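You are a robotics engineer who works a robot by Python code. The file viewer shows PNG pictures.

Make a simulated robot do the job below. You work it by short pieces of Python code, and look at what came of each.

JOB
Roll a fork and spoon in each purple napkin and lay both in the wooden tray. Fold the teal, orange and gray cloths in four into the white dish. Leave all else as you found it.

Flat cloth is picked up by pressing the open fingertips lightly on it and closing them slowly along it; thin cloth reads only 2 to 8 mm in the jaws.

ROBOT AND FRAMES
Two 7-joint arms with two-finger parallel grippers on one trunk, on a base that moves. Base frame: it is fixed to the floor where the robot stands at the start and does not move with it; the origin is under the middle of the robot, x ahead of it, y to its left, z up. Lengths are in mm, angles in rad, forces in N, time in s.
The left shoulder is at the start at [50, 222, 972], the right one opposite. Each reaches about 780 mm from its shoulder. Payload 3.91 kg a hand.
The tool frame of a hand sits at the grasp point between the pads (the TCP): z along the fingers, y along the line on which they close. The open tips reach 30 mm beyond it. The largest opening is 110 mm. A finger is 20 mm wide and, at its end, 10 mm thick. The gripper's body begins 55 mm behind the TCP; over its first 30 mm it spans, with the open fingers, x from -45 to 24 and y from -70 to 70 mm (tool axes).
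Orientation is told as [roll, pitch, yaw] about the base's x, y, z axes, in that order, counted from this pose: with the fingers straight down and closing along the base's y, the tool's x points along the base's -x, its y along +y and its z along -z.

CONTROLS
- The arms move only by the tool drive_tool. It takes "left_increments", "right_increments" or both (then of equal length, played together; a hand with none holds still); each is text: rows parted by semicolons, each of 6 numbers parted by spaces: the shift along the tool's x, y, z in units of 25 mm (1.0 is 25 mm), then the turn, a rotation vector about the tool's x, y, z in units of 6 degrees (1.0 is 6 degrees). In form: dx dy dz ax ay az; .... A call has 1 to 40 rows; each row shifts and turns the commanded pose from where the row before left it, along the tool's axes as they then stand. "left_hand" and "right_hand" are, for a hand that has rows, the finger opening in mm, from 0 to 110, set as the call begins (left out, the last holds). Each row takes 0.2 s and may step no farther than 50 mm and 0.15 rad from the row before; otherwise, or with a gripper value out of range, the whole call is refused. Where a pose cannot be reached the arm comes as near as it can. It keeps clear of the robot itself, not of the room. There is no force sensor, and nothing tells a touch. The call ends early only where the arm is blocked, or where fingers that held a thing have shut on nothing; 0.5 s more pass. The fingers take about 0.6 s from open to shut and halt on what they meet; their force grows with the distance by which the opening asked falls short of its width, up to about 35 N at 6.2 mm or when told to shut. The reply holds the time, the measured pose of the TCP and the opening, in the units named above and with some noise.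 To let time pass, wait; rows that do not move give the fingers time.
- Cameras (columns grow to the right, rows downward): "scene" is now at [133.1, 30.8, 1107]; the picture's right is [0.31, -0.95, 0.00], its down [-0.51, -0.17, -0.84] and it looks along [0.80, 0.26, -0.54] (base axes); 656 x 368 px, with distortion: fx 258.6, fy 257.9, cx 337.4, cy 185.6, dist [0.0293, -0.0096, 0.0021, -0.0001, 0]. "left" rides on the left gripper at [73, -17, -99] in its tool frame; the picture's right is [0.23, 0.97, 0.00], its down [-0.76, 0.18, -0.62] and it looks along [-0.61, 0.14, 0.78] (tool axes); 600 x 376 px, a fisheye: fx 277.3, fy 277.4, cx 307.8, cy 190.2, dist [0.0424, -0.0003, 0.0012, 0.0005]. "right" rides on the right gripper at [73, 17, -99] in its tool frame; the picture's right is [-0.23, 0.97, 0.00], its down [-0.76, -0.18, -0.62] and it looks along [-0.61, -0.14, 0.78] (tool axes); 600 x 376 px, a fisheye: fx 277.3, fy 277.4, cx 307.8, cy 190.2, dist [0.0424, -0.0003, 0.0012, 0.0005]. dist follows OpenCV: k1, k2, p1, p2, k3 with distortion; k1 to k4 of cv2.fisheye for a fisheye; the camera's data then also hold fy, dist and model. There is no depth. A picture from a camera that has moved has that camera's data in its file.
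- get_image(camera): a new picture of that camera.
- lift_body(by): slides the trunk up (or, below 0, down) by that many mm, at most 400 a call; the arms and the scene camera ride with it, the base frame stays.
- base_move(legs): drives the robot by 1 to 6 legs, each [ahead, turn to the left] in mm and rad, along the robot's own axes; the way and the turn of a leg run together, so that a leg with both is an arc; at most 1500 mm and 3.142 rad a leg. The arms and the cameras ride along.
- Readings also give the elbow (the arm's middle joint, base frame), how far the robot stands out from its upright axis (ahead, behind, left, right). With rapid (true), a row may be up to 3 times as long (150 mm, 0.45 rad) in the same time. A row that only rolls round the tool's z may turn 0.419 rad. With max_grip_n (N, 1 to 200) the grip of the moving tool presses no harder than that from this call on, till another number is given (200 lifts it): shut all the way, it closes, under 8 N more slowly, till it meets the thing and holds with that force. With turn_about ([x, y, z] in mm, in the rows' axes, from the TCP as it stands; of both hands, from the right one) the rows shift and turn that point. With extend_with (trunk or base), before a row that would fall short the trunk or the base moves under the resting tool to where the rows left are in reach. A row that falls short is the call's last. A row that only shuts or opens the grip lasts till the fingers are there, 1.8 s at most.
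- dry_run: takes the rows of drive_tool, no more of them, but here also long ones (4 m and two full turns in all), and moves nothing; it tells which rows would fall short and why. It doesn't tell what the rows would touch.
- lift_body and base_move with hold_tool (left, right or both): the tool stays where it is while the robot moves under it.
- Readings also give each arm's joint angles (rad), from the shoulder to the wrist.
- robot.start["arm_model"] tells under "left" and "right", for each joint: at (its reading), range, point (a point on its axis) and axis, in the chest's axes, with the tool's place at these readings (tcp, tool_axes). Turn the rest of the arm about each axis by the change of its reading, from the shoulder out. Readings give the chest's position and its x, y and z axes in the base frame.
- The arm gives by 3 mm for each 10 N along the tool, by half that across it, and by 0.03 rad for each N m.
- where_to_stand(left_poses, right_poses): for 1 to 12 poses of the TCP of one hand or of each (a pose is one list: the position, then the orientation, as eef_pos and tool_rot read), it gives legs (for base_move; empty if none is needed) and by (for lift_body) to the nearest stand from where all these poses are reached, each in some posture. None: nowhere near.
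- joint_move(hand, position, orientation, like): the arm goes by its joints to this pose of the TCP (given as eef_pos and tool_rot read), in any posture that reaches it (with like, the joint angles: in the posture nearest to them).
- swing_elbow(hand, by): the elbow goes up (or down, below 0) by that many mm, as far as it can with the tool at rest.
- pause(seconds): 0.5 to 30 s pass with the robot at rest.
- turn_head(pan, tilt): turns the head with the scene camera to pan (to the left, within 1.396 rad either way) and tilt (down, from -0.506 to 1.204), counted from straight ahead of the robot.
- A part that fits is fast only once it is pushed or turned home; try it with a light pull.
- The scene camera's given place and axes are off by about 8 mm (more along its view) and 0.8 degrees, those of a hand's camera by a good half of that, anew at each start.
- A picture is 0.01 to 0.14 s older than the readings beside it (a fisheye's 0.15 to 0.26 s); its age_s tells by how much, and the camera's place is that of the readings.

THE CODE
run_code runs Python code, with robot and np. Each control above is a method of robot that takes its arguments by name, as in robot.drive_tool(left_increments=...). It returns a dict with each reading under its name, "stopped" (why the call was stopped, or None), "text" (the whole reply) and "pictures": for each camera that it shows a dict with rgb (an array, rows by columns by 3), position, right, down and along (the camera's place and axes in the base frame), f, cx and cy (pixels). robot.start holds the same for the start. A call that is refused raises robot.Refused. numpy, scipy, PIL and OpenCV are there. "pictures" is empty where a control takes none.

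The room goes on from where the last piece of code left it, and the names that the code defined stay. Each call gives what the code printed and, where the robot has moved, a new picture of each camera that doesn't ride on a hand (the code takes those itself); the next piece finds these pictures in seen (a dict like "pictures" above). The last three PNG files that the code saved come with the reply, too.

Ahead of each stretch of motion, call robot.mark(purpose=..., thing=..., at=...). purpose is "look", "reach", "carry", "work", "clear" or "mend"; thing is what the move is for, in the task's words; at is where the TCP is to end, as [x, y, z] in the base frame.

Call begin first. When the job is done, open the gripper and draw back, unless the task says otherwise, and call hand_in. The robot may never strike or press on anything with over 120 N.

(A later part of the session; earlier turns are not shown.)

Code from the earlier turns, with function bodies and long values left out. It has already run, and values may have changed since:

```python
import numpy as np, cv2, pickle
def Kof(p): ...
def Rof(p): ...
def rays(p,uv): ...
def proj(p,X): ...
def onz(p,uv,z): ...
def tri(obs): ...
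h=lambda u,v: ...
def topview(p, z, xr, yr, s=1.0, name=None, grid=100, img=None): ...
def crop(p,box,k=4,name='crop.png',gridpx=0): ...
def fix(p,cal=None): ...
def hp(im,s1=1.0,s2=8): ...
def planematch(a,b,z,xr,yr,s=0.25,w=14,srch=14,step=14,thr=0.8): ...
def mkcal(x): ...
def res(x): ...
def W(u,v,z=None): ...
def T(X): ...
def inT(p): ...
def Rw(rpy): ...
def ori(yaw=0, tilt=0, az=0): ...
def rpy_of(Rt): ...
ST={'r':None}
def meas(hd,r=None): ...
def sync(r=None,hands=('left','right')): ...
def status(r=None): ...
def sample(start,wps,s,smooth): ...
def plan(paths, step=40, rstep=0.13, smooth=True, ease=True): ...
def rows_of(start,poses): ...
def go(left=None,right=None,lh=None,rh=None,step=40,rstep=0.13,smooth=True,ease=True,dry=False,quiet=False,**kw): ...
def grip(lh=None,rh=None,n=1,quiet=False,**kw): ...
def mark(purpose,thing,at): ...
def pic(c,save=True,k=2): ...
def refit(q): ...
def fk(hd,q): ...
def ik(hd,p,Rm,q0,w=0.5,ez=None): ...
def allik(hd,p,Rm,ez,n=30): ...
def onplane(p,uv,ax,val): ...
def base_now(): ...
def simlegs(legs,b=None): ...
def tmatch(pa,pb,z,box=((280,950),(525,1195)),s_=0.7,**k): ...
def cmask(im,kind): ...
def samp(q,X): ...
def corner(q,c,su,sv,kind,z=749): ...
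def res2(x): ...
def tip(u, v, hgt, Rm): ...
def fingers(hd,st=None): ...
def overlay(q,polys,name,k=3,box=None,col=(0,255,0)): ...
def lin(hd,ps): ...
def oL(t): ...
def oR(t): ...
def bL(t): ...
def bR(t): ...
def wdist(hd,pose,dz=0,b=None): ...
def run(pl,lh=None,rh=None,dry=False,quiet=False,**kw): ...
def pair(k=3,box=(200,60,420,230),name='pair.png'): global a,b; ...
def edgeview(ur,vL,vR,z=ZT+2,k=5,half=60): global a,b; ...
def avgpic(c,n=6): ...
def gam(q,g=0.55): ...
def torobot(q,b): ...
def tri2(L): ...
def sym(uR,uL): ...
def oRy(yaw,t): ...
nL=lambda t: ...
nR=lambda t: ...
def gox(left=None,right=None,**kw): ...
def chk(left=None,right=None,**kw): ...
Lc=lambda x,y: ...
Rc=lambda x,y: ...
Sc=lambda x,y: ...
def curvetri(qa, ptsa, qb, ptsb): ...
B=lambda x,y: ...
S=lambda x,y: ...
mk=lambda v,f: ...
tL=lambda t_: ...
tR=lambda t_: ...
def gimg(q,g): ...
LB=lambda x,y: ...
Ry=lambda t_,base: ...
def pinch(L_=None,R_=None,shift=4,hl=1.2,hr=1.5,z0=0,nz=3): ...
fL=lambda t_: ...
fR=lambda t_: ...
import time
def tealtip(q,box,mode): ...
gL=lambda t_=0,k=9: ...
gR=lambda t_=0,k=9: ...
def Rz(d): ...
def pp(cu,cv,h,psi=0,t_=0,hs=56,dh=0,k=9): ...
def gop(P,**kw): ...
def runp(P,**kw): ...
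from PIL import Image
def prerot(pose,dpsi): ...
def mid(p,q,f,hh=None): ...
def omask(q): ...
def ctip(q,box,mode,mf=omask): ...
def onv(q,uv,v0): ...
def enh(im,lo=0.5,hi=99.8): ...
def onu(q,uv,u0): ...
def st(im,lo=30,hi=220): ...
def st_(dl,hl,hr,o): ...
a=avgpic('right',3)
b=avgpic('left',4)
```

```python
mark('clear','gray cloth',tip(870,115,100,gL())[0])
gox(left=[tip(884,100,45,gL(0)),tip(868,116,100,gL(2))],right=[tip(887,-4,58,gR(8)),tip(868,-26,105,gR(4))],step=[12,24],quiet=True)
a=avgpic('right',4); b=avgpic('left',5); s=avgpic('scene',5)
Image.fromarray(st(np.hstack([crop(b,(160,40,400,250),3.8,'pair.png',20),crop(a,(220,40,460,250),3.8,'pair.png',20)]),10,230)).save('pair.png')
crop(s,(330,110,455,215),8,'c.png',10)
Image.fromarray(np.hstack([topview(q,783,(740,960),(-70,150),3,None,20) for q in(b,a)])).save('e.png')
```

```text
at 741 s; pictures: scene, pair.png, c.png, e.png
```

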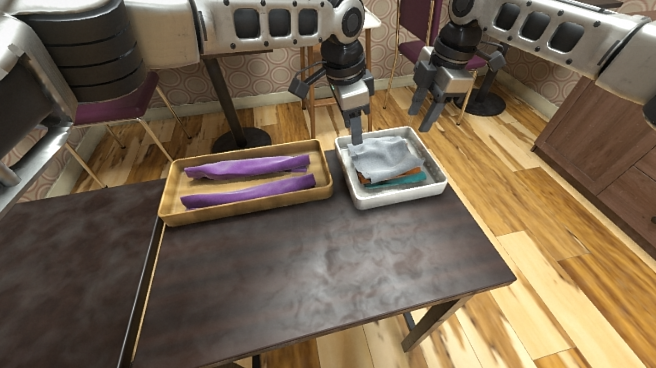

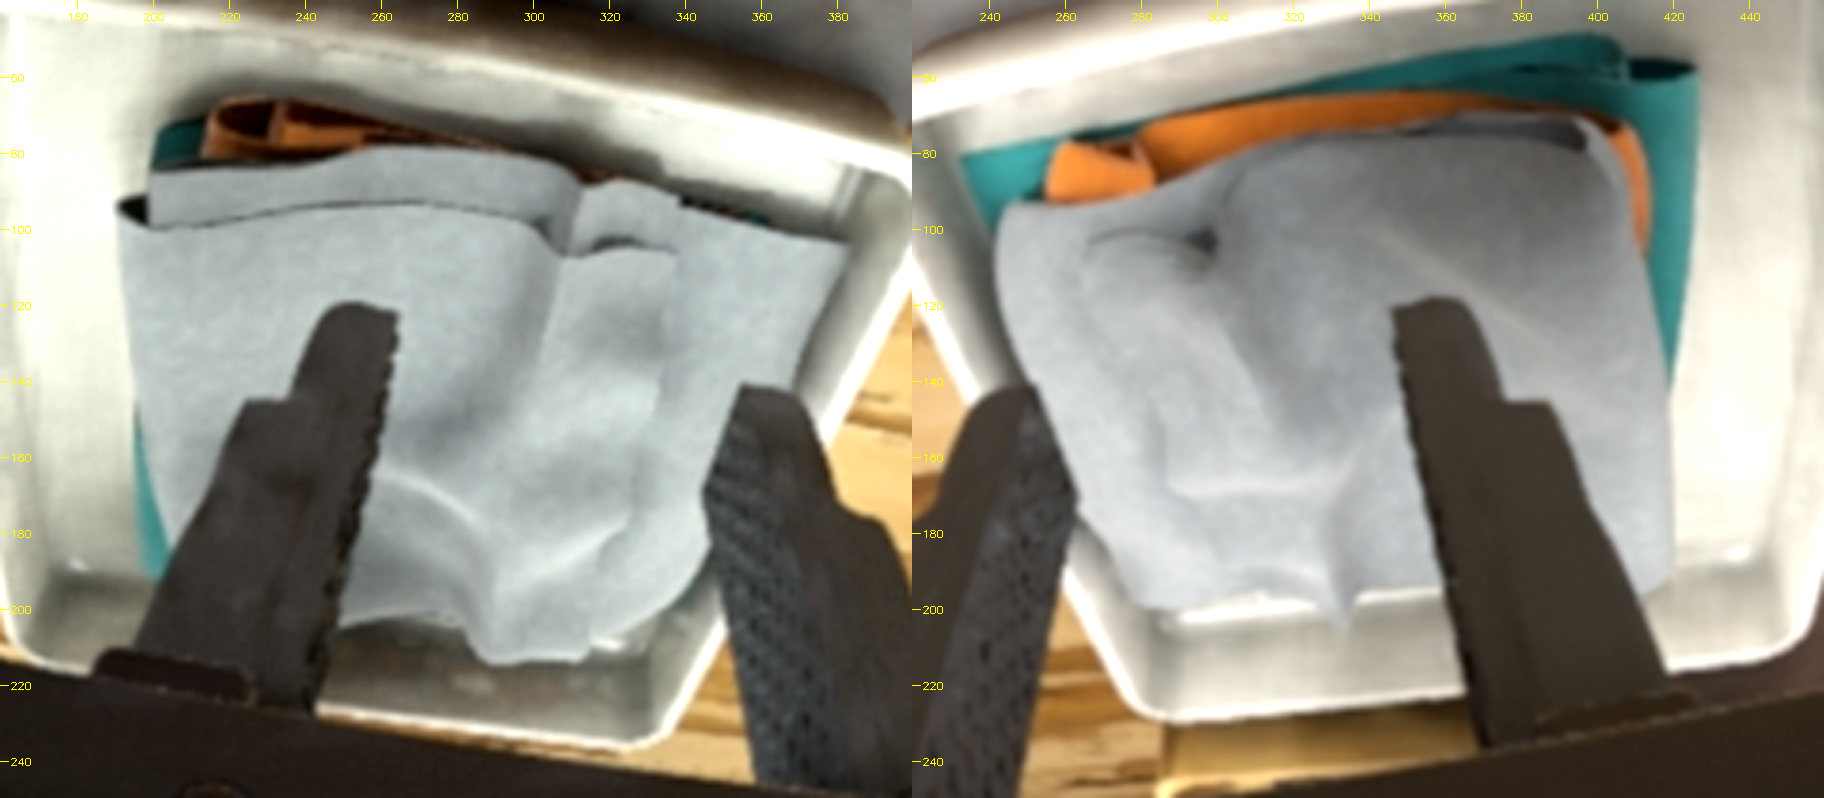

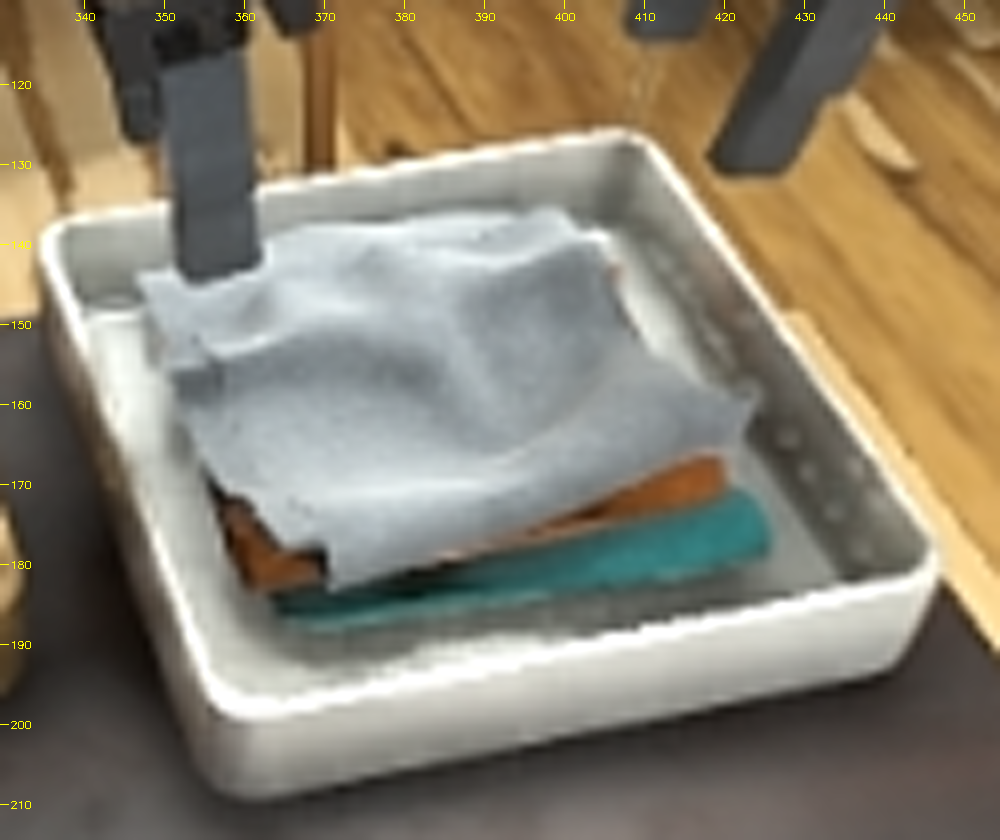

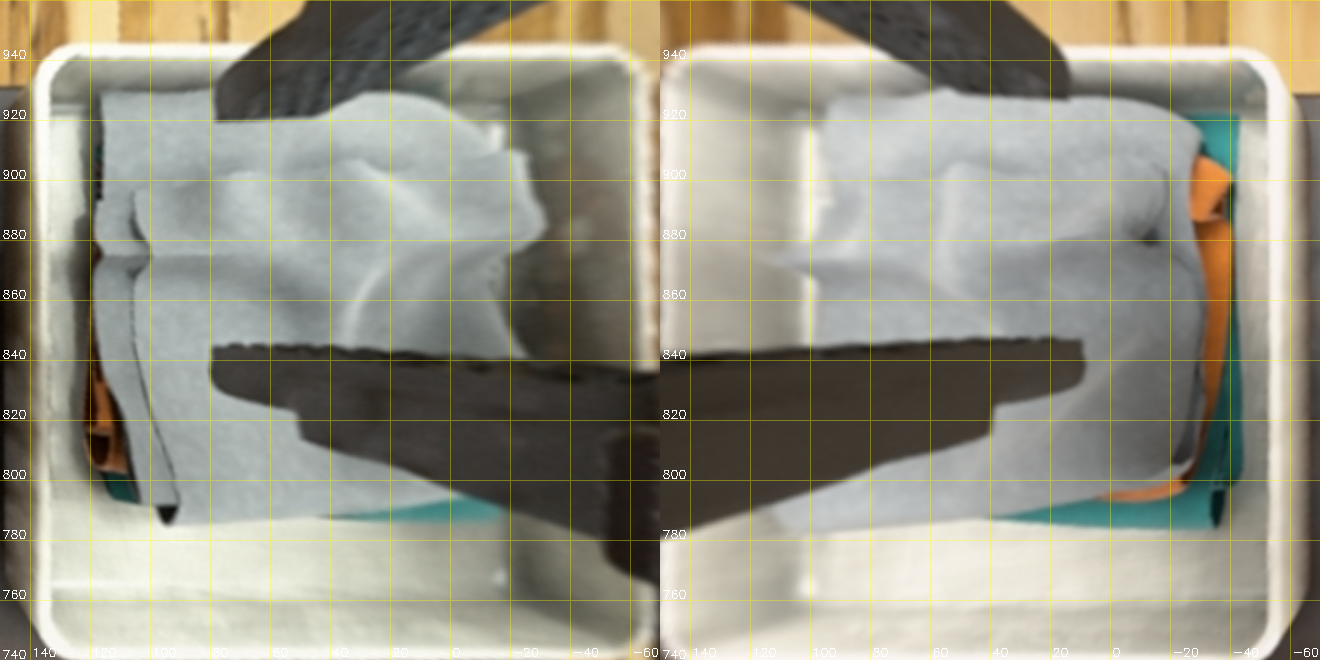

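```python
print('apex top layer',tri([(b,(307,107)),(a,(333,207))]),tri([(b,(307,107)),(s,(357.5,154.3))]))
print('apex 2nd',tri([(b,(312.5,89)),(a,(333,207))]),tri([(b,(312.5,89)),(s,(351,156))]))
print('lower corner',tri([(b,(383,104)),(a,(281,199)),(s,(346.5,143.5))]))
print('mid kink',tri([(b,(325,178)),(a,(287,168))]))
print('fold left',tri([(b,(191,94)),(s,(370.5,183))]))
print('right crest',tri([(b,(288,213)),(s,(403,141))]))
```

```text
apex top layer (array([872.5, 104.5, 791.9]), [0.3, 0.3]) (array([873.8,  99.9, 783.9]), [0.0, 0.0])
apex 2nd (array([874. , 115.2, 783.4]), [0.3, 0.3]) (array([874.4, 114.8, 781.8]), [0.3, 0.3])
lower corner (array([933.2, 110. , 769.3]), [1.5, 1.9, 0.6])
mid kink (array([902.9,  40.9, 794.1]), [0.9, 0.9])
fold left (array([785.2,  96. , 782.1]), [2.1, 2.1])
right crest (array([880.7, -12.8, 795.4]), [0.7, 0.7])
at 741 s; pictures: none, as the robot has not moved
```

```python
mark('mend','gray cloth: bring the upper corners onto the lower ones',tip(890,103,30,gL(4,4))[0])
gox(left=[tip(873,106,55,gL(0,5)),tip(874,104,36,gL(0,4)),tip(874,104,28,gL(0,4))],step=[22,12,6],lh=26,quiet=True)
b=avgpic('left',3); Image.fromarray(st(crop(b,(200,50,420,240),4,'p0.png',20),10,220)).save('p0.png')
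grip(lh=0,max_grip_n=9,quiet=True)
if ST['r']['left_opening']>7: grip(lh=0,max_grip_n=9,quiet=True)
print(ST['r']['left_opening'])
if 1.5<ST['r']['left_opening']<9:
    gox(left=[tip(877,103,44,gL(8,4)),tip(886,103,56,gL(18,4)),tip(893,103,55,gL(22,4))],step=9,rstep=0.09,quiet=True)
a=avgpic('right',3); b=avgpic('left',4)
Image.fromarray(st(np.hstack([crop(b,(160,40,400,250),3.8,'pair.png',20),crop(a,(220,40,460,250),3.8,'pair.png',20)]),10,230)).save('pair.png')
print(ST['r']['left_opening'])
```

```text
5.8
5.4
at 746 s; pictures: scene, p0.png, pair.png
```

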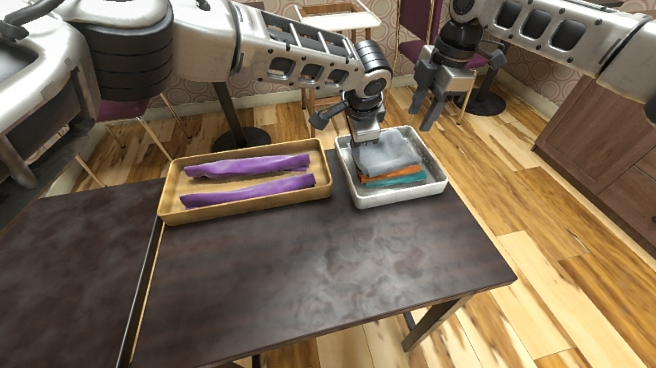

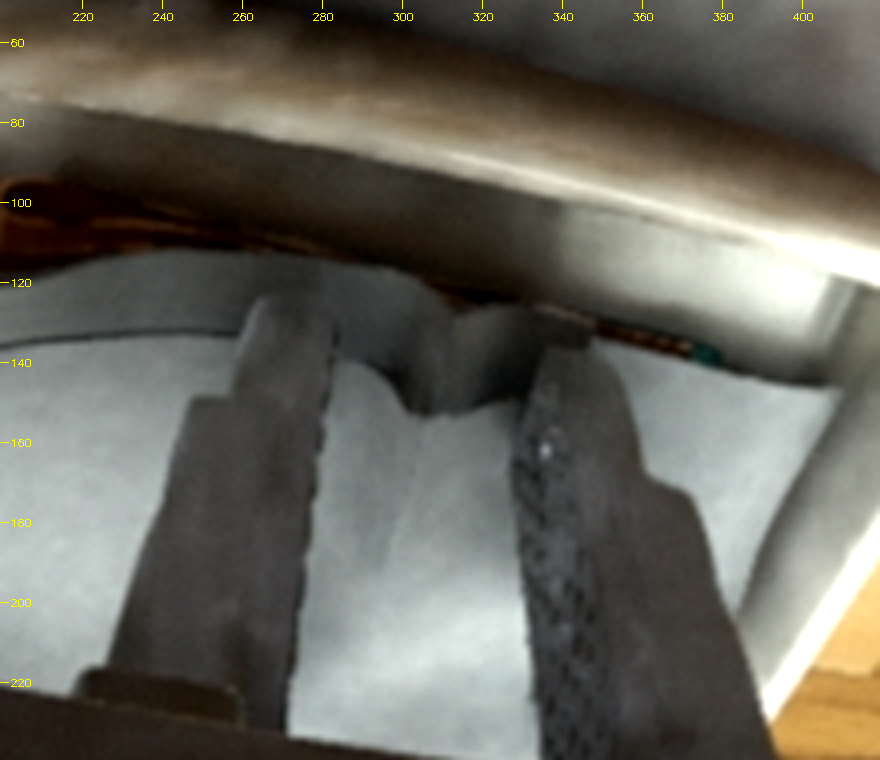

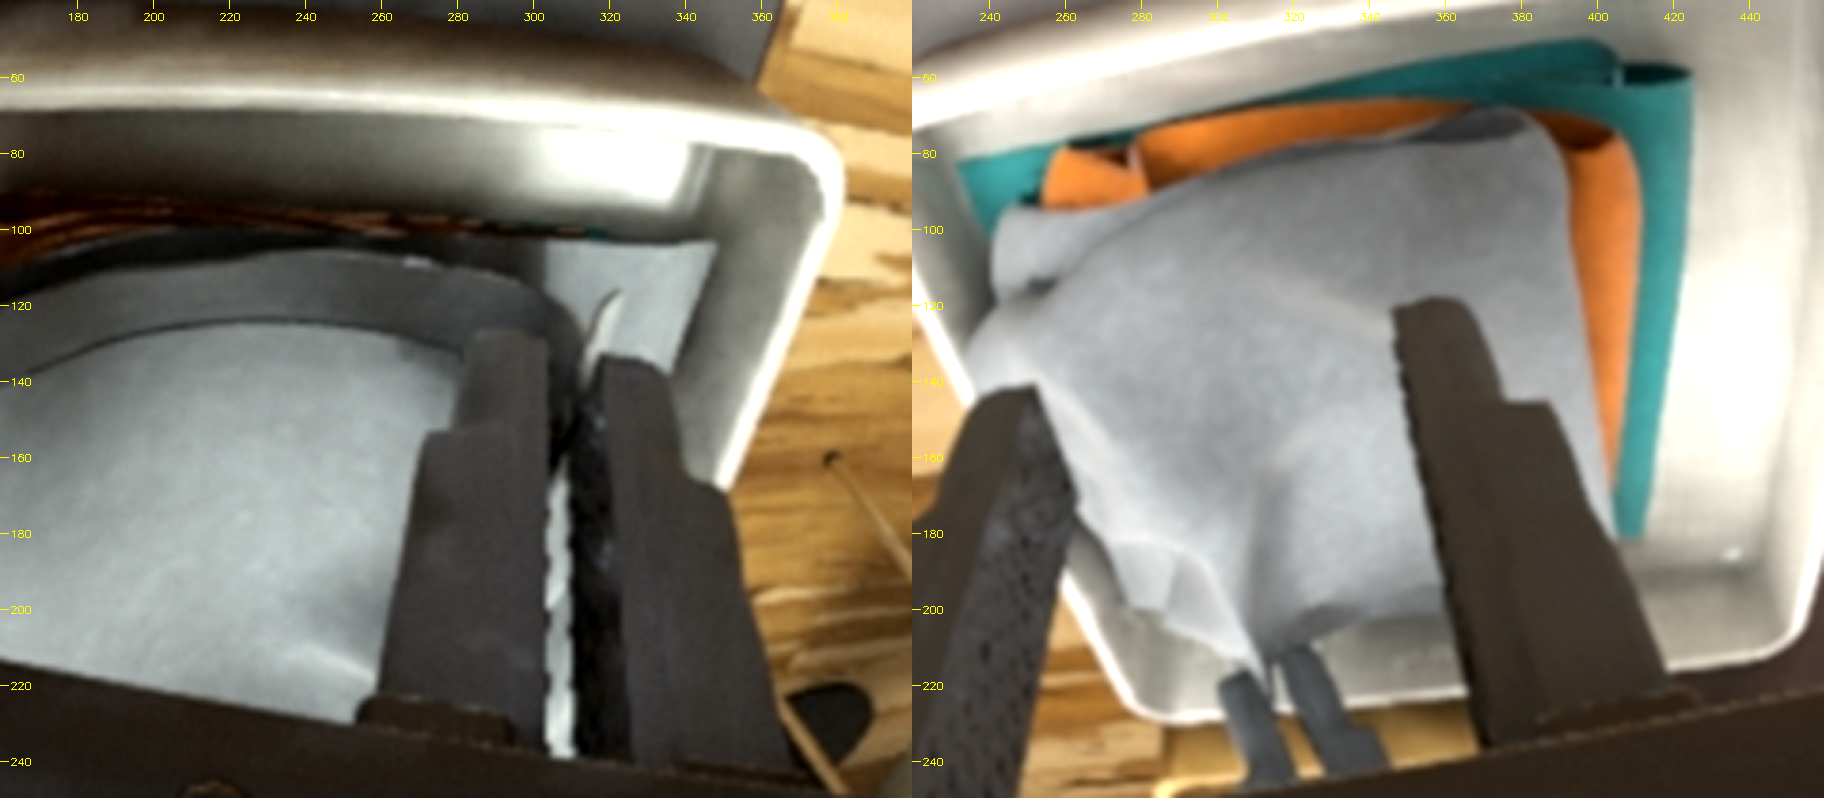

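```python
s=avgpic('scene',5)
crop(s,(330,110,455,215),8,'c.png',10)
Image.fromarray(np.hstack([topview(q,786,(740,960),(-70,150),3,None,20) for q in(b,a)])).save('e.png')
print(tri([(b,(348.5,103.5)),(a,(281,199))]), tri([(b,(323,116.5)),(a,(287,206))]))
```

```text
(array([934.1, 110.7, 768.5]), [3.0, 3.0]) (array([918.6, 105.2, 780.2]), [3.7, 3.7])
at 746 s; pictures: c.png, e.png
```

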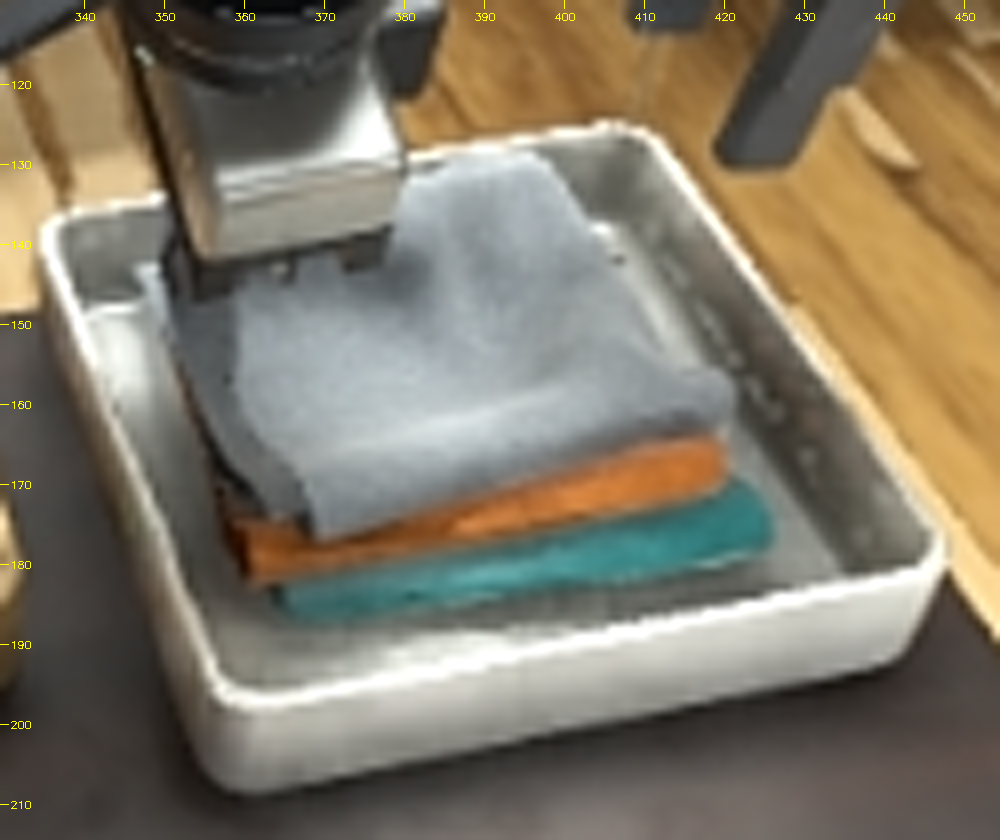

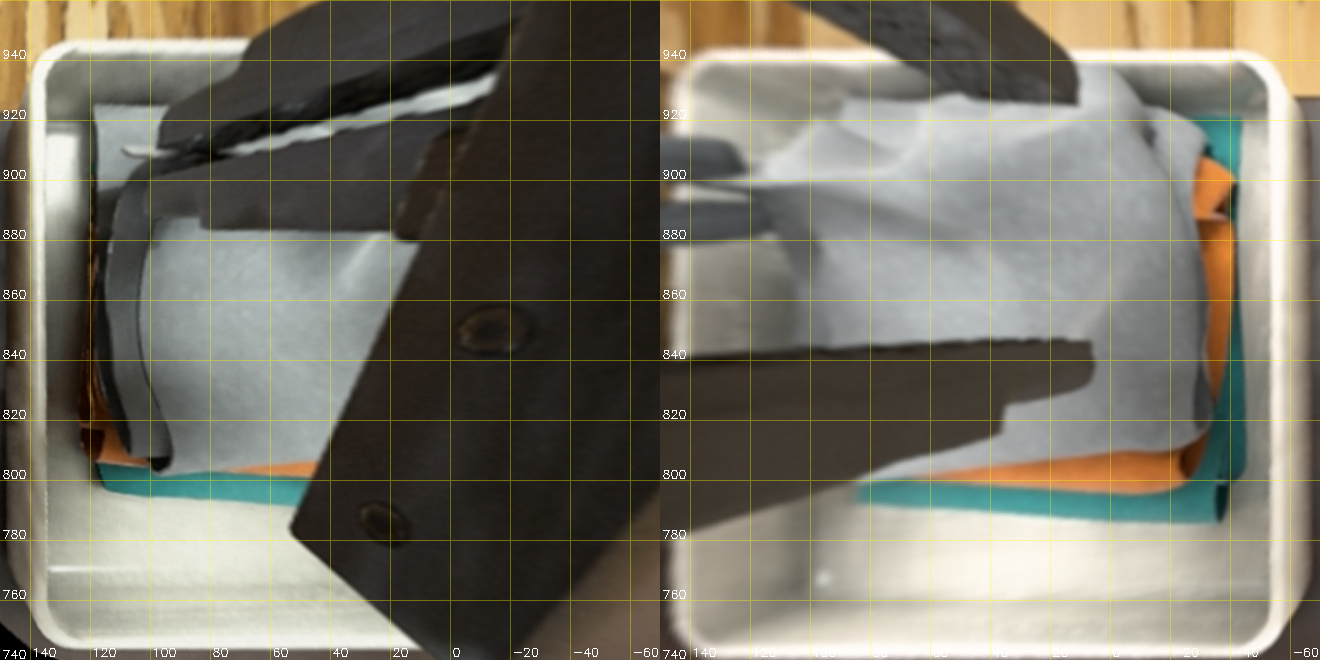

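```python
gox(left=[tip(890,102,48,gL(22,4)),tip(889,102,40,gL(20,4)),tip(886,102,32,gL(13,4)),tip(884,102,26,gL(4,4))],step=6,rstep=0.08,quiet=True)
a=avgpic('right',3); b=avgpic('left',4)
Image.fromarray(st(np.hstack([crop(b,(160,40,400,250),3.8,'pair.png',20),crop(a,(220,40,460,250),3.8,'pair.png',20)]),10,230)).save('pair.png')
Image.fromarray(np.hstack([topview(q,786,(740,960),(-70,150),3,None,20) for q in(b,a)])).save('e.png')
```

```text
at 748 s; pictures: scene, pair.png, e.png
```

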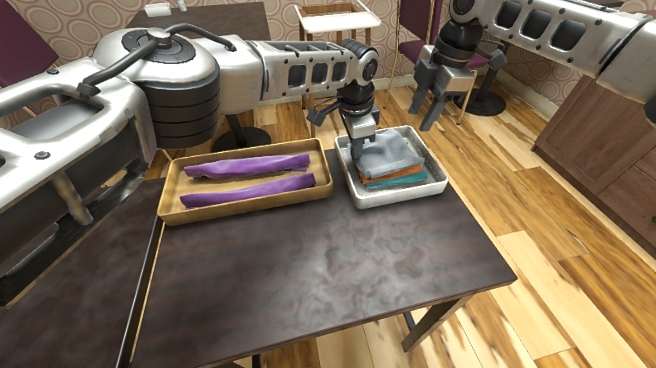

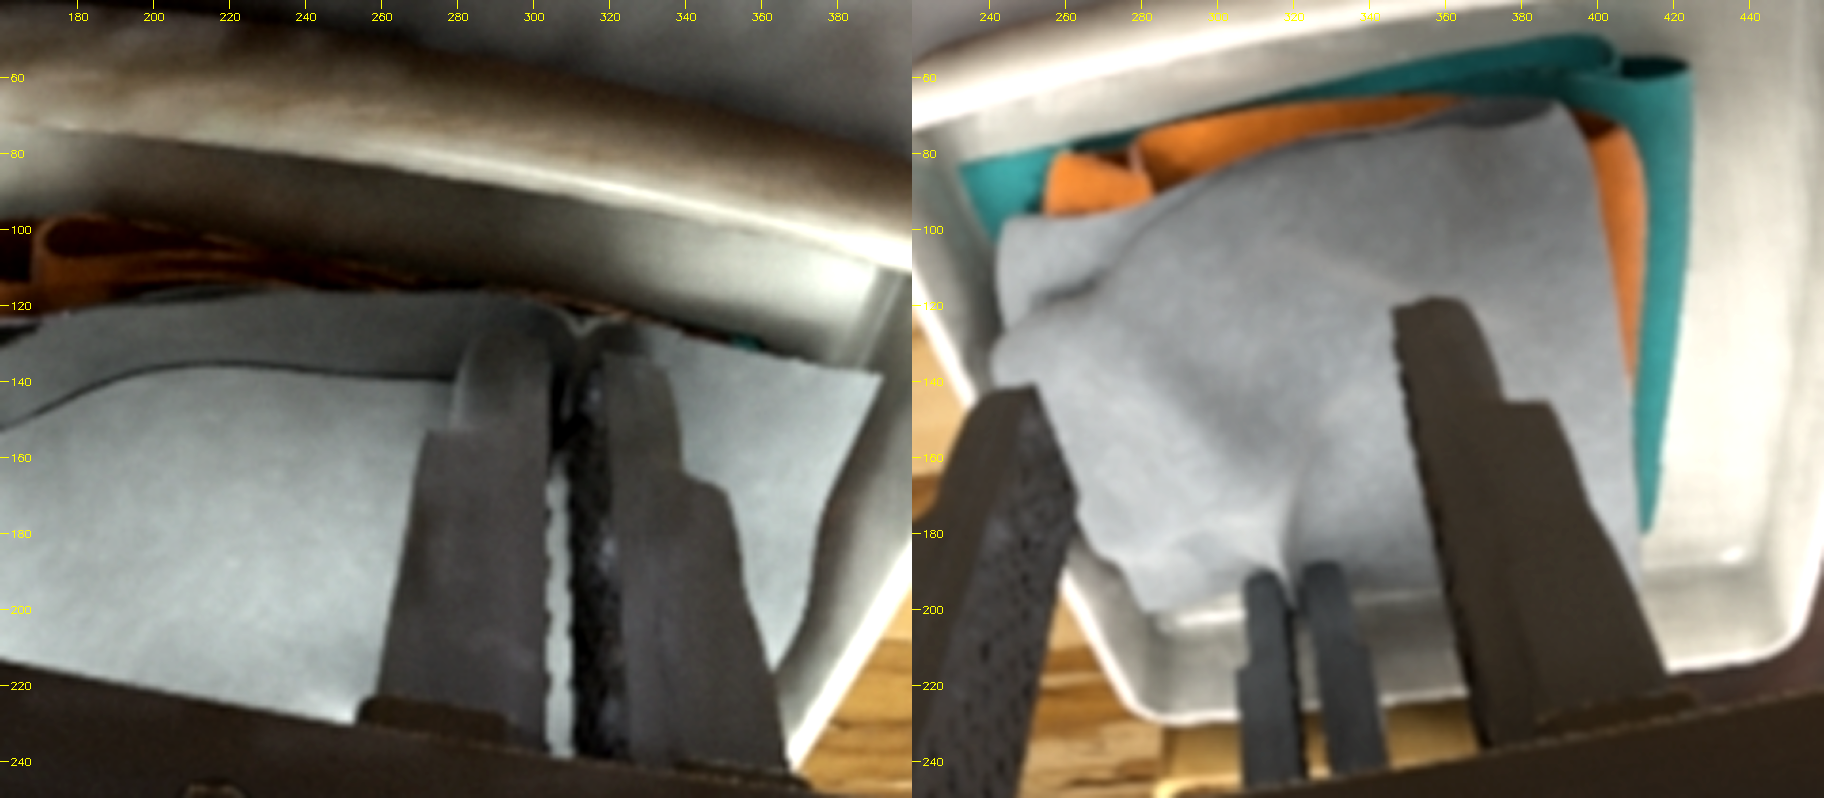

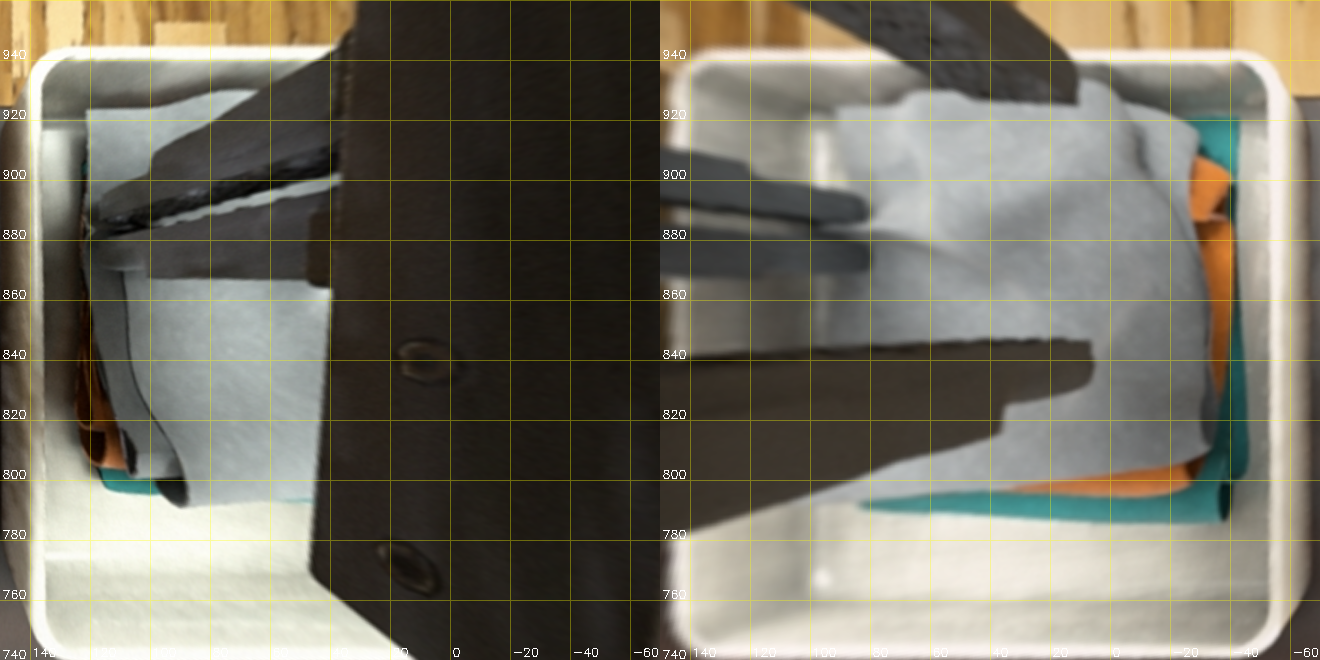

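```python
mark('clear','gray cloth',tip(870,116,100,gL())[0])
run({'left':[tip(888,102,24.5,gL(4,4)),tip(891,102,24.5,gL(4,4))]},lh=18,quiet=True)
run({'left':[tip(895,102,25,gL(4,4)),tip(898,102,26,gL(4,4))]},lh=32,quiet=True)
gox(left=[tip(897,103,48,gL(3,5)),tip(868,116,100,gL(2))],step=[12,24],quiet=True)
a=avgpic('right',4); b=avgpic('left',5); s=avgpic('scene',5)
Image.fromarray(st(np.hstack([crop(b,(160,40,400,250),3.8,'pair.png',20),crop(a,(220,40,460,250),3.8,'pair.png',20)]),10,230)).save('pair.png')
crop(s,(330,110,455,215),8,'c.png',10)
Image.fromarray(np.hstack([topview(q,781,(740,960),(-70,150),3,None,20) for q in(b,a)])).save('e.png')
```

```text
at 751 s; pictures: scene, pair.png, c.png, e.png
```

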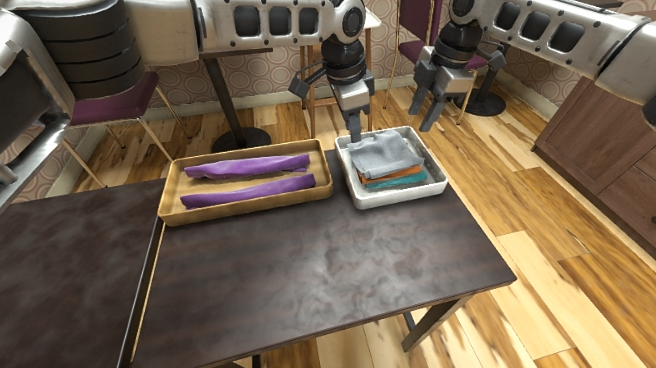

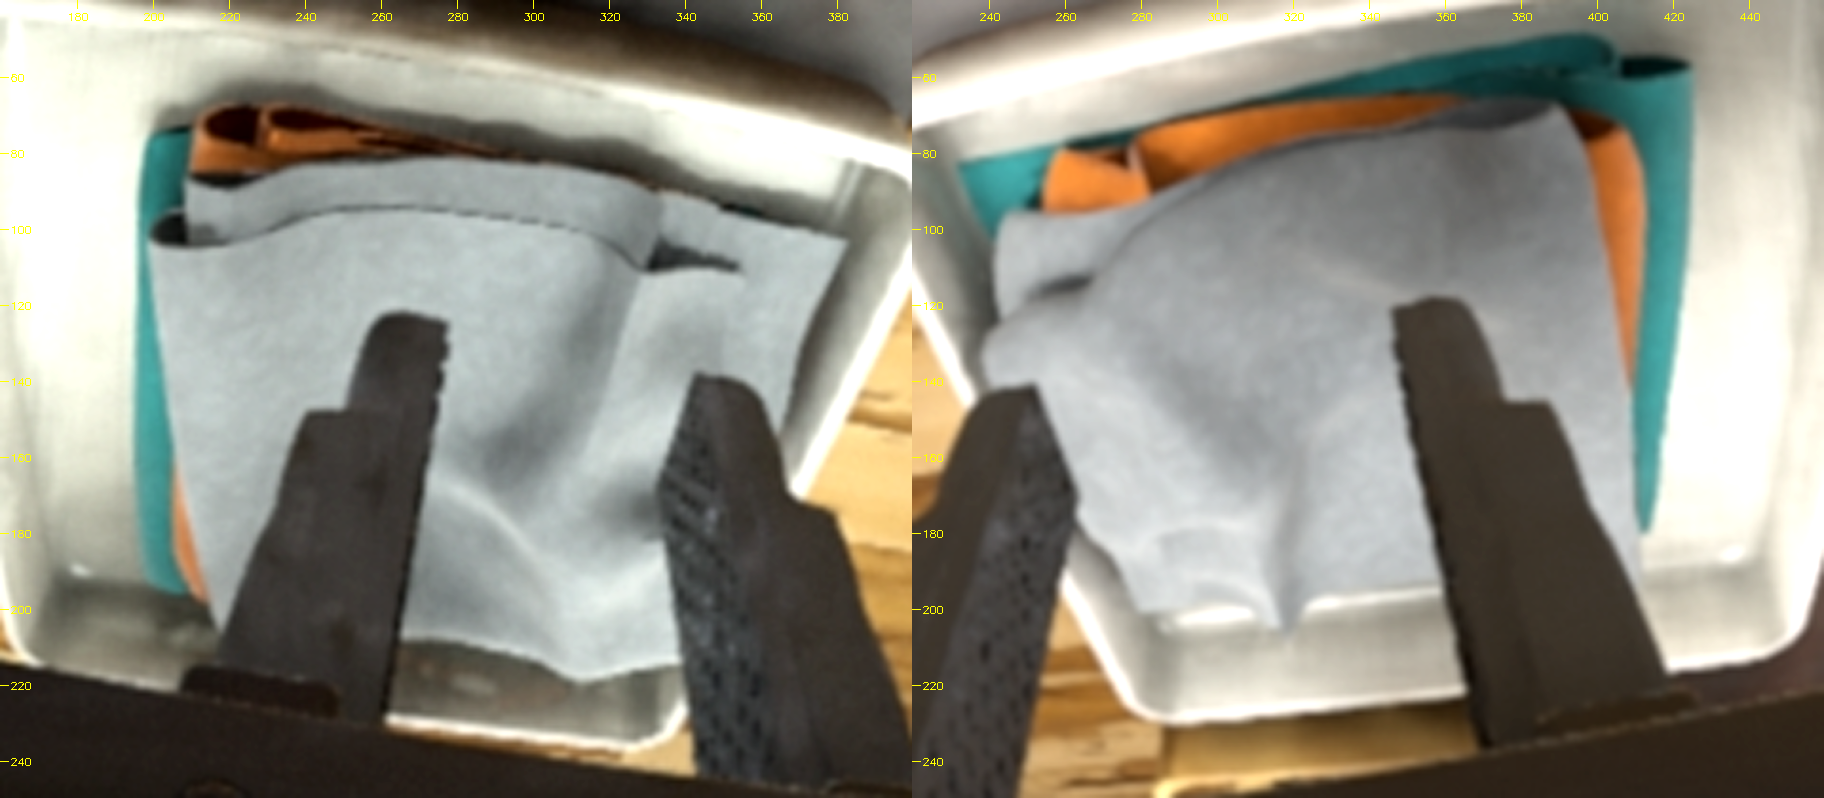

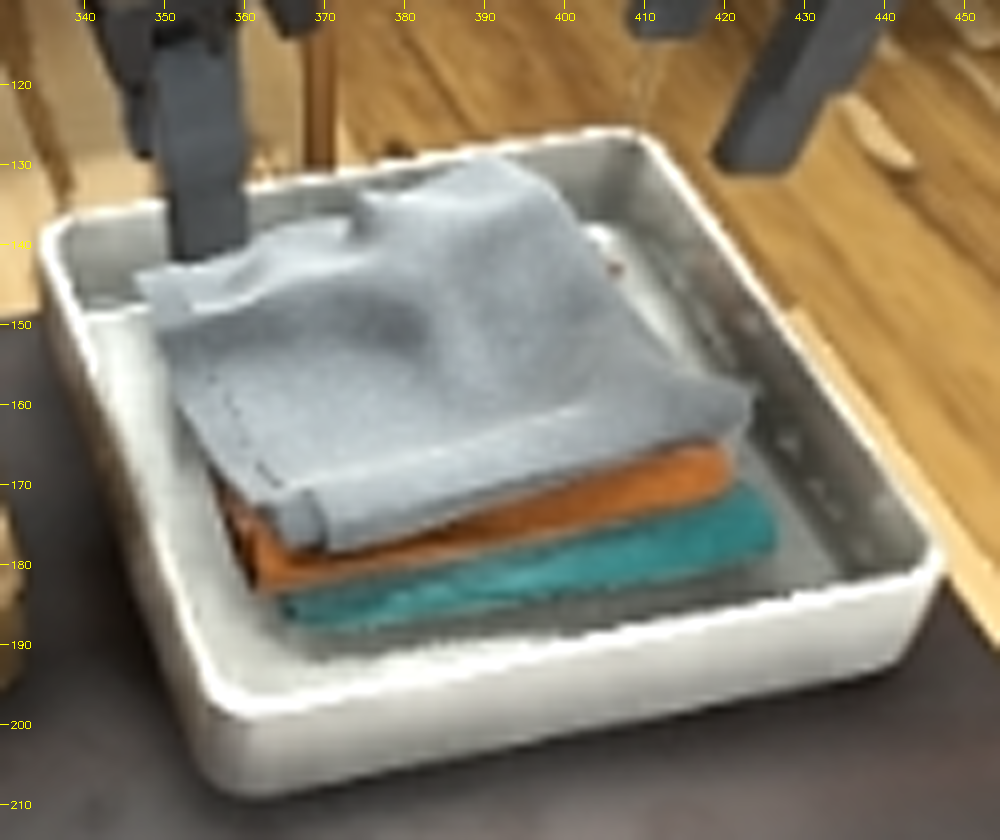

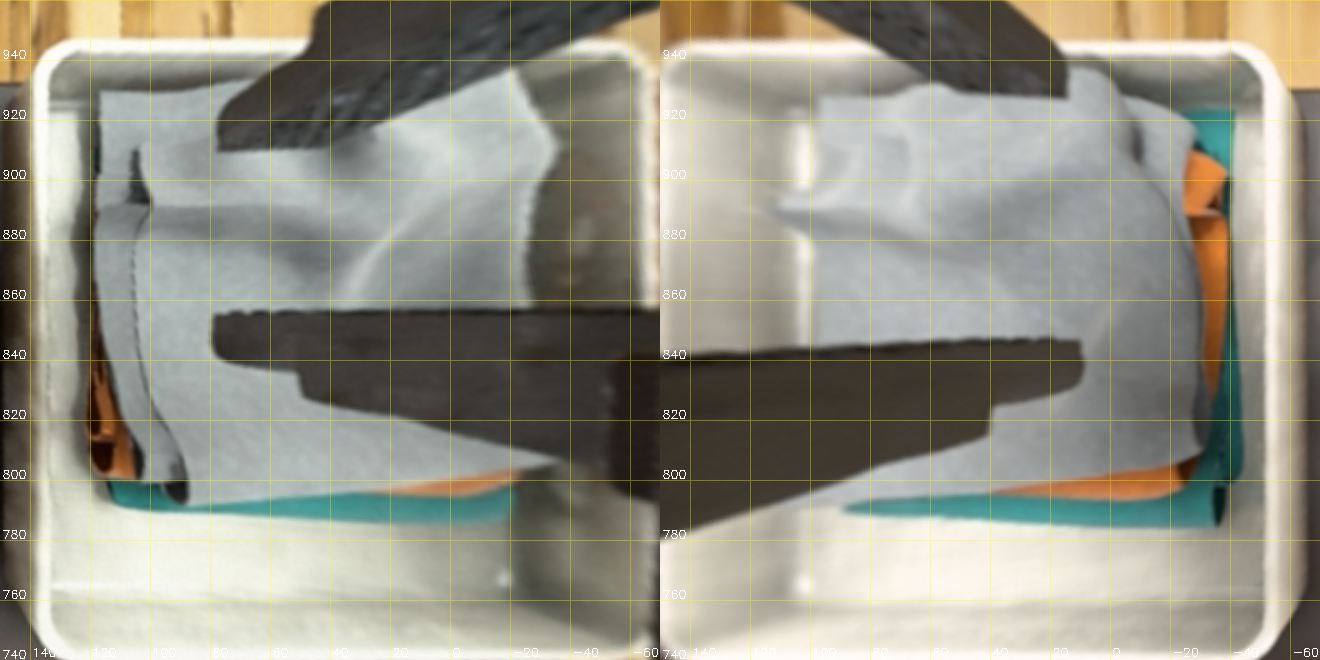

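```python
print('far right tip',tri([(s,(392,129.5)),(a,(238,133))]))
mark('clear','hands away from the dish and tray',tip(660,330,190,gL(15))[0])
gox(left=[tip(800,170,160,gL(8)),tip(660,330,190,Rz(-10)@gL(15))],right=[tip(780,-35,160,gR(8)),tip(610,-40,190,Rz(-10)@gR(15))],step=[35,40],lh=70,rh=70)
s=avgpic('scene',6); a=avgpic('right',3); b=avgpic('left',4)
crop(s,(140,110,460,240),5,'c.png')
Image.fromarray(np.hstack([b['rgb'],a['rgb']])).resize((1800,564),Image.BICUBIC).save('pair.png')
```

```text
far right tip (array([929.4,  -4.3, 793.1]), [0.3, 0.3])
rows 10 left hand would fall short: row 10 (row 10: joint 4 at its end (1 is at the shoulder); short by 9.0 mm and 0.0 rad; the last pose is in reach with the trunk moved by -50.0 mm; with extend_with the robot looks for a place from which the rows are in reach)

Traceback (most recent call last):
  File "code242", line 3, in <module>
    gox(left=[tip(800,170,160,gL(8)),tip(660,330,190,Rz(-10)@gL(15))],right=[tip(780,-35,160,gR(8)),tip(610,-40,190,Rz(-10)@gR(15))],step=[35,40],lh=70,rh=70)
    ~~~^^^^^^^^^^^^^^^^^^^^^^^^^^^^^^^^^^^^^^^^^^^^^^^^^^^^^^^^^^^^^^^^^^^^^^^^^^^^^^^^^^^^^^^^^^^^^^^^^^^^^^^^^^^^^^^^^^^^^^^^^^^^^^^^^^^^^^^^^^^^^^^^^^^^^^^
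  File "code98", line 7, in gox
    print(f.getvalue()); raise RuntimeError('dry run failed')
                         ^^^^^^^^^^^^^^^^^^^^^^^^^^^^^^^^^^^^
RuntimeError: dry run failed
at 751 s; pictures: scene
```

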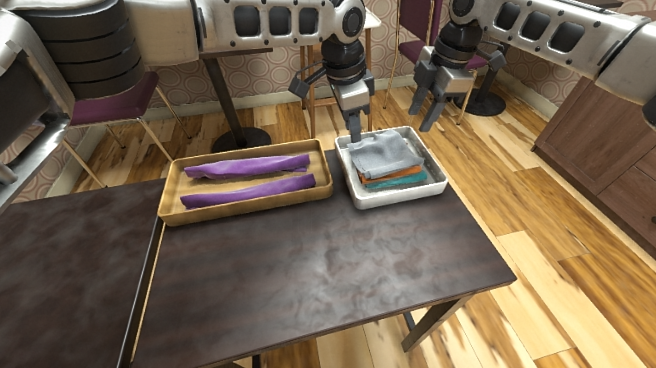

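```python
mark('clear','hands away from the dish and tray',tip(690,260,200,gL(8))[0])
gox(left=[tip(800,160,165,gL(5)),tip(690,260,200,Rz(-10)@gL(8))],right=[tip(780,-45,165,gR(6)),tip(640,-70,200,Rz(-10)@gR(8))],step=[35,40],lh=70,rh=70)
s=avgpic('scene',6); a=avgpic('right',3); b=avgpic('left',4)
crop(s,(140,110,460,240),5,'c.png')
Image.fromarray(np.hstack([b['rgb'],a['rgb']])).resize((1800,564),Image.BICUBIC).save('pair.png')
```

```text
left T [686.7 265.7 977.6] err [-0.   0.4  0.3] [-0.1 -0.2 -0.1] open 69.4 q [ 2.12  0.66 -1.84  2.21  1.83 -1.23 -0.03] elb [ 683.  585. 1207.]
right T [635.  -74.  977.4] err [-0.1 -0.1  0.1] [-0.1 -0.2 -0. ] open 70.4 q [ 1.59  1.25 -1.3   2.13  1.73 -1.6  -0.74] elb [ 372. -254. 1091.]
t 753.3 base T [333.6 267.1] -14.0 chest z 1083.0 stopped None
at 753 s; pictures: scene, c.png, pair.png
```

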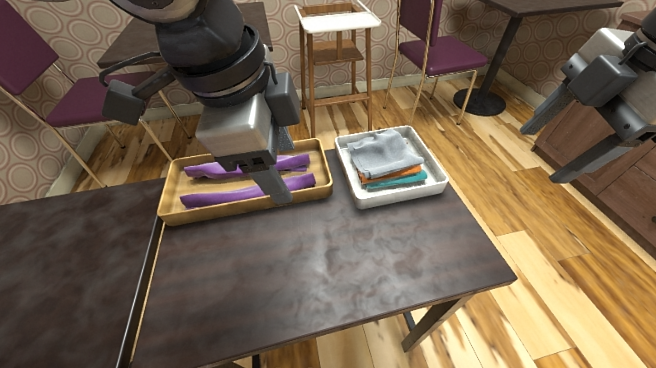

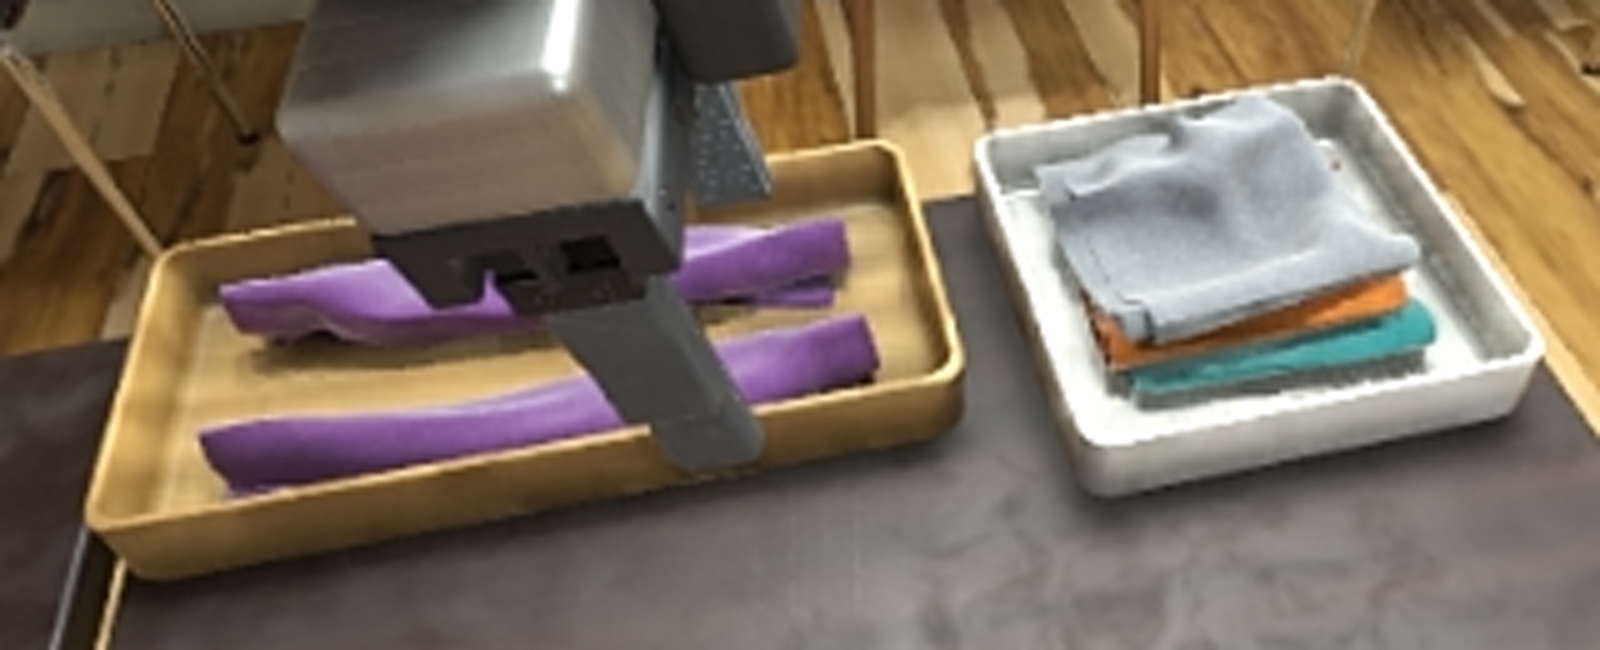

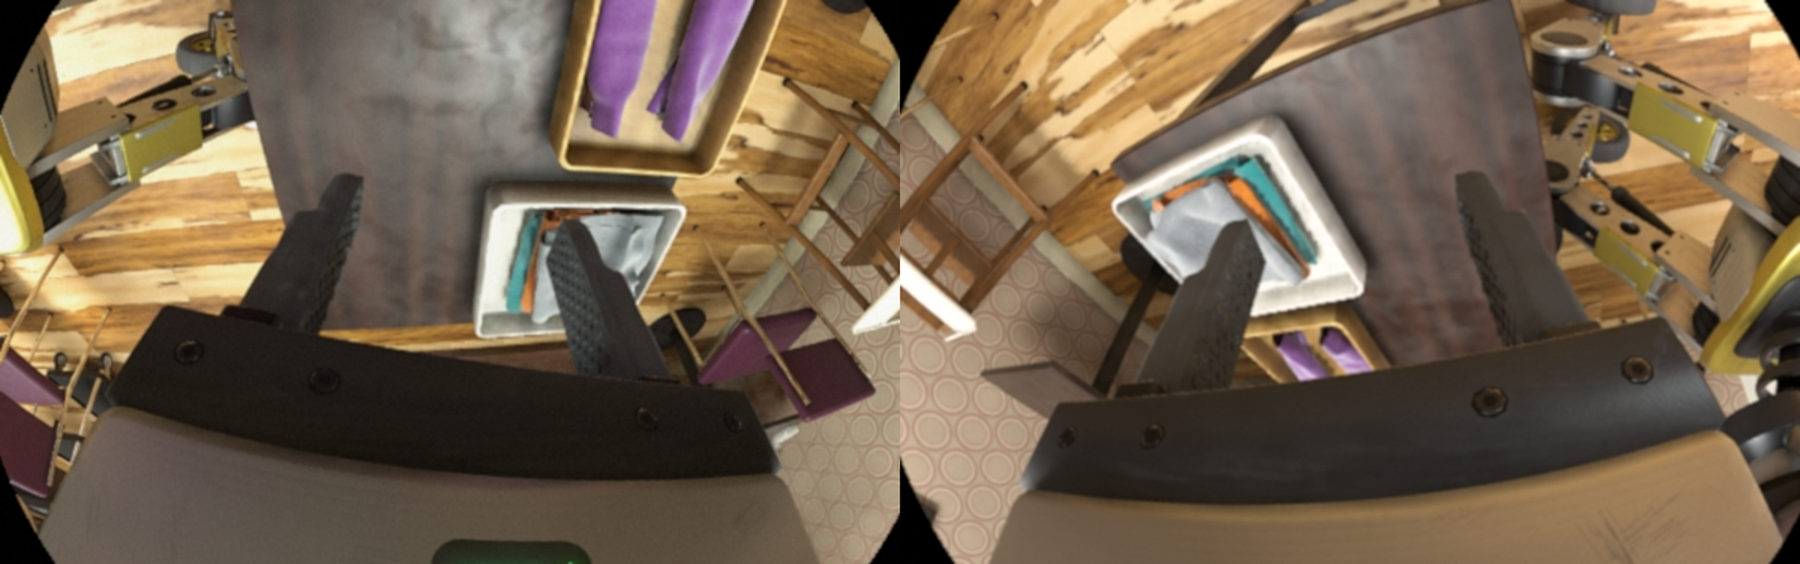

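```python
s1=avgpic('scene',5); time.sleep(2.5); s2=avgpic('scene',5)
d=np.abs(s1['rgb'].astype(float)-s2['rgb'].astype(float)).mean(2)[120:230,150:455]
print(d.mean().round(2),d.max().round(1))
Image.fromarray(np.hstack([cv2.resize(robot.start['pictures']['scene']['rgb'],None,fx=1.4,fy=1.4),cv2.resize(s2['rgb'],None,fx=1.4,fy=1.4)])).save('c.png')
```

```text
0.4 2.0
at 753 s; pictures: c.png
```

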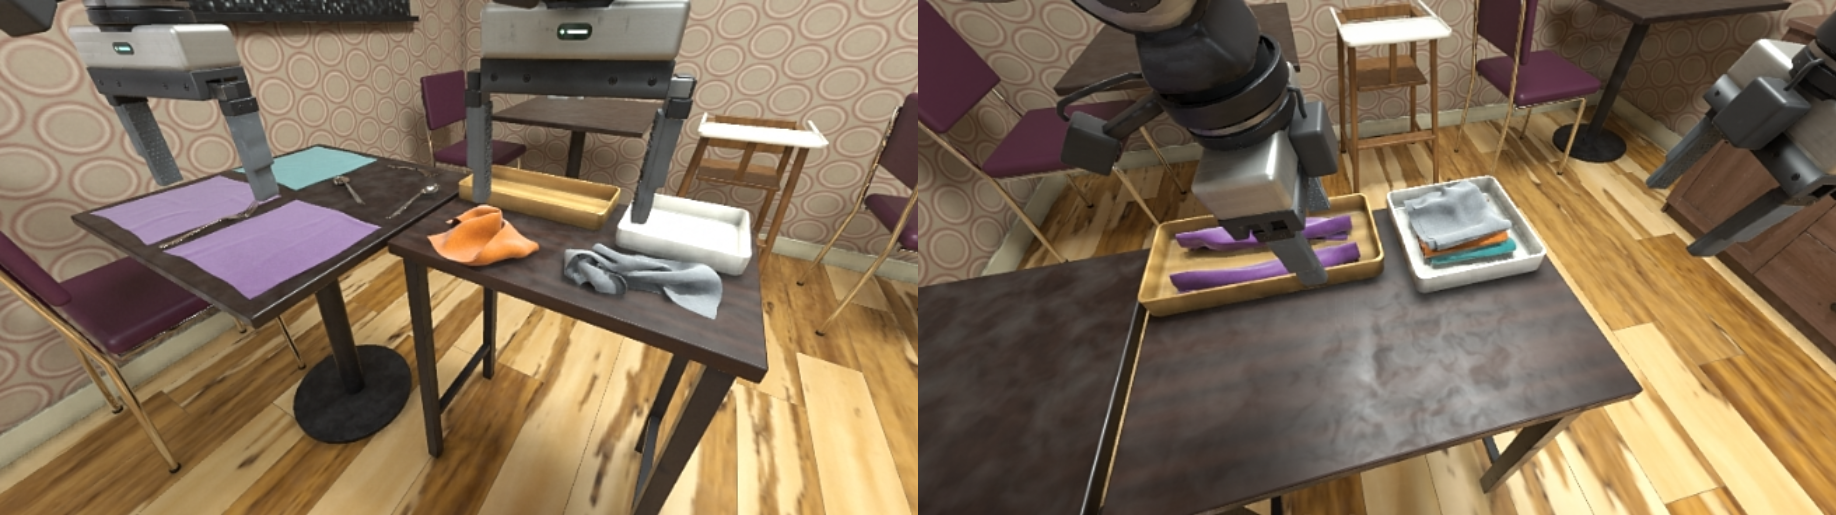

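Request:
hand_in()

```text
Handed in.
```

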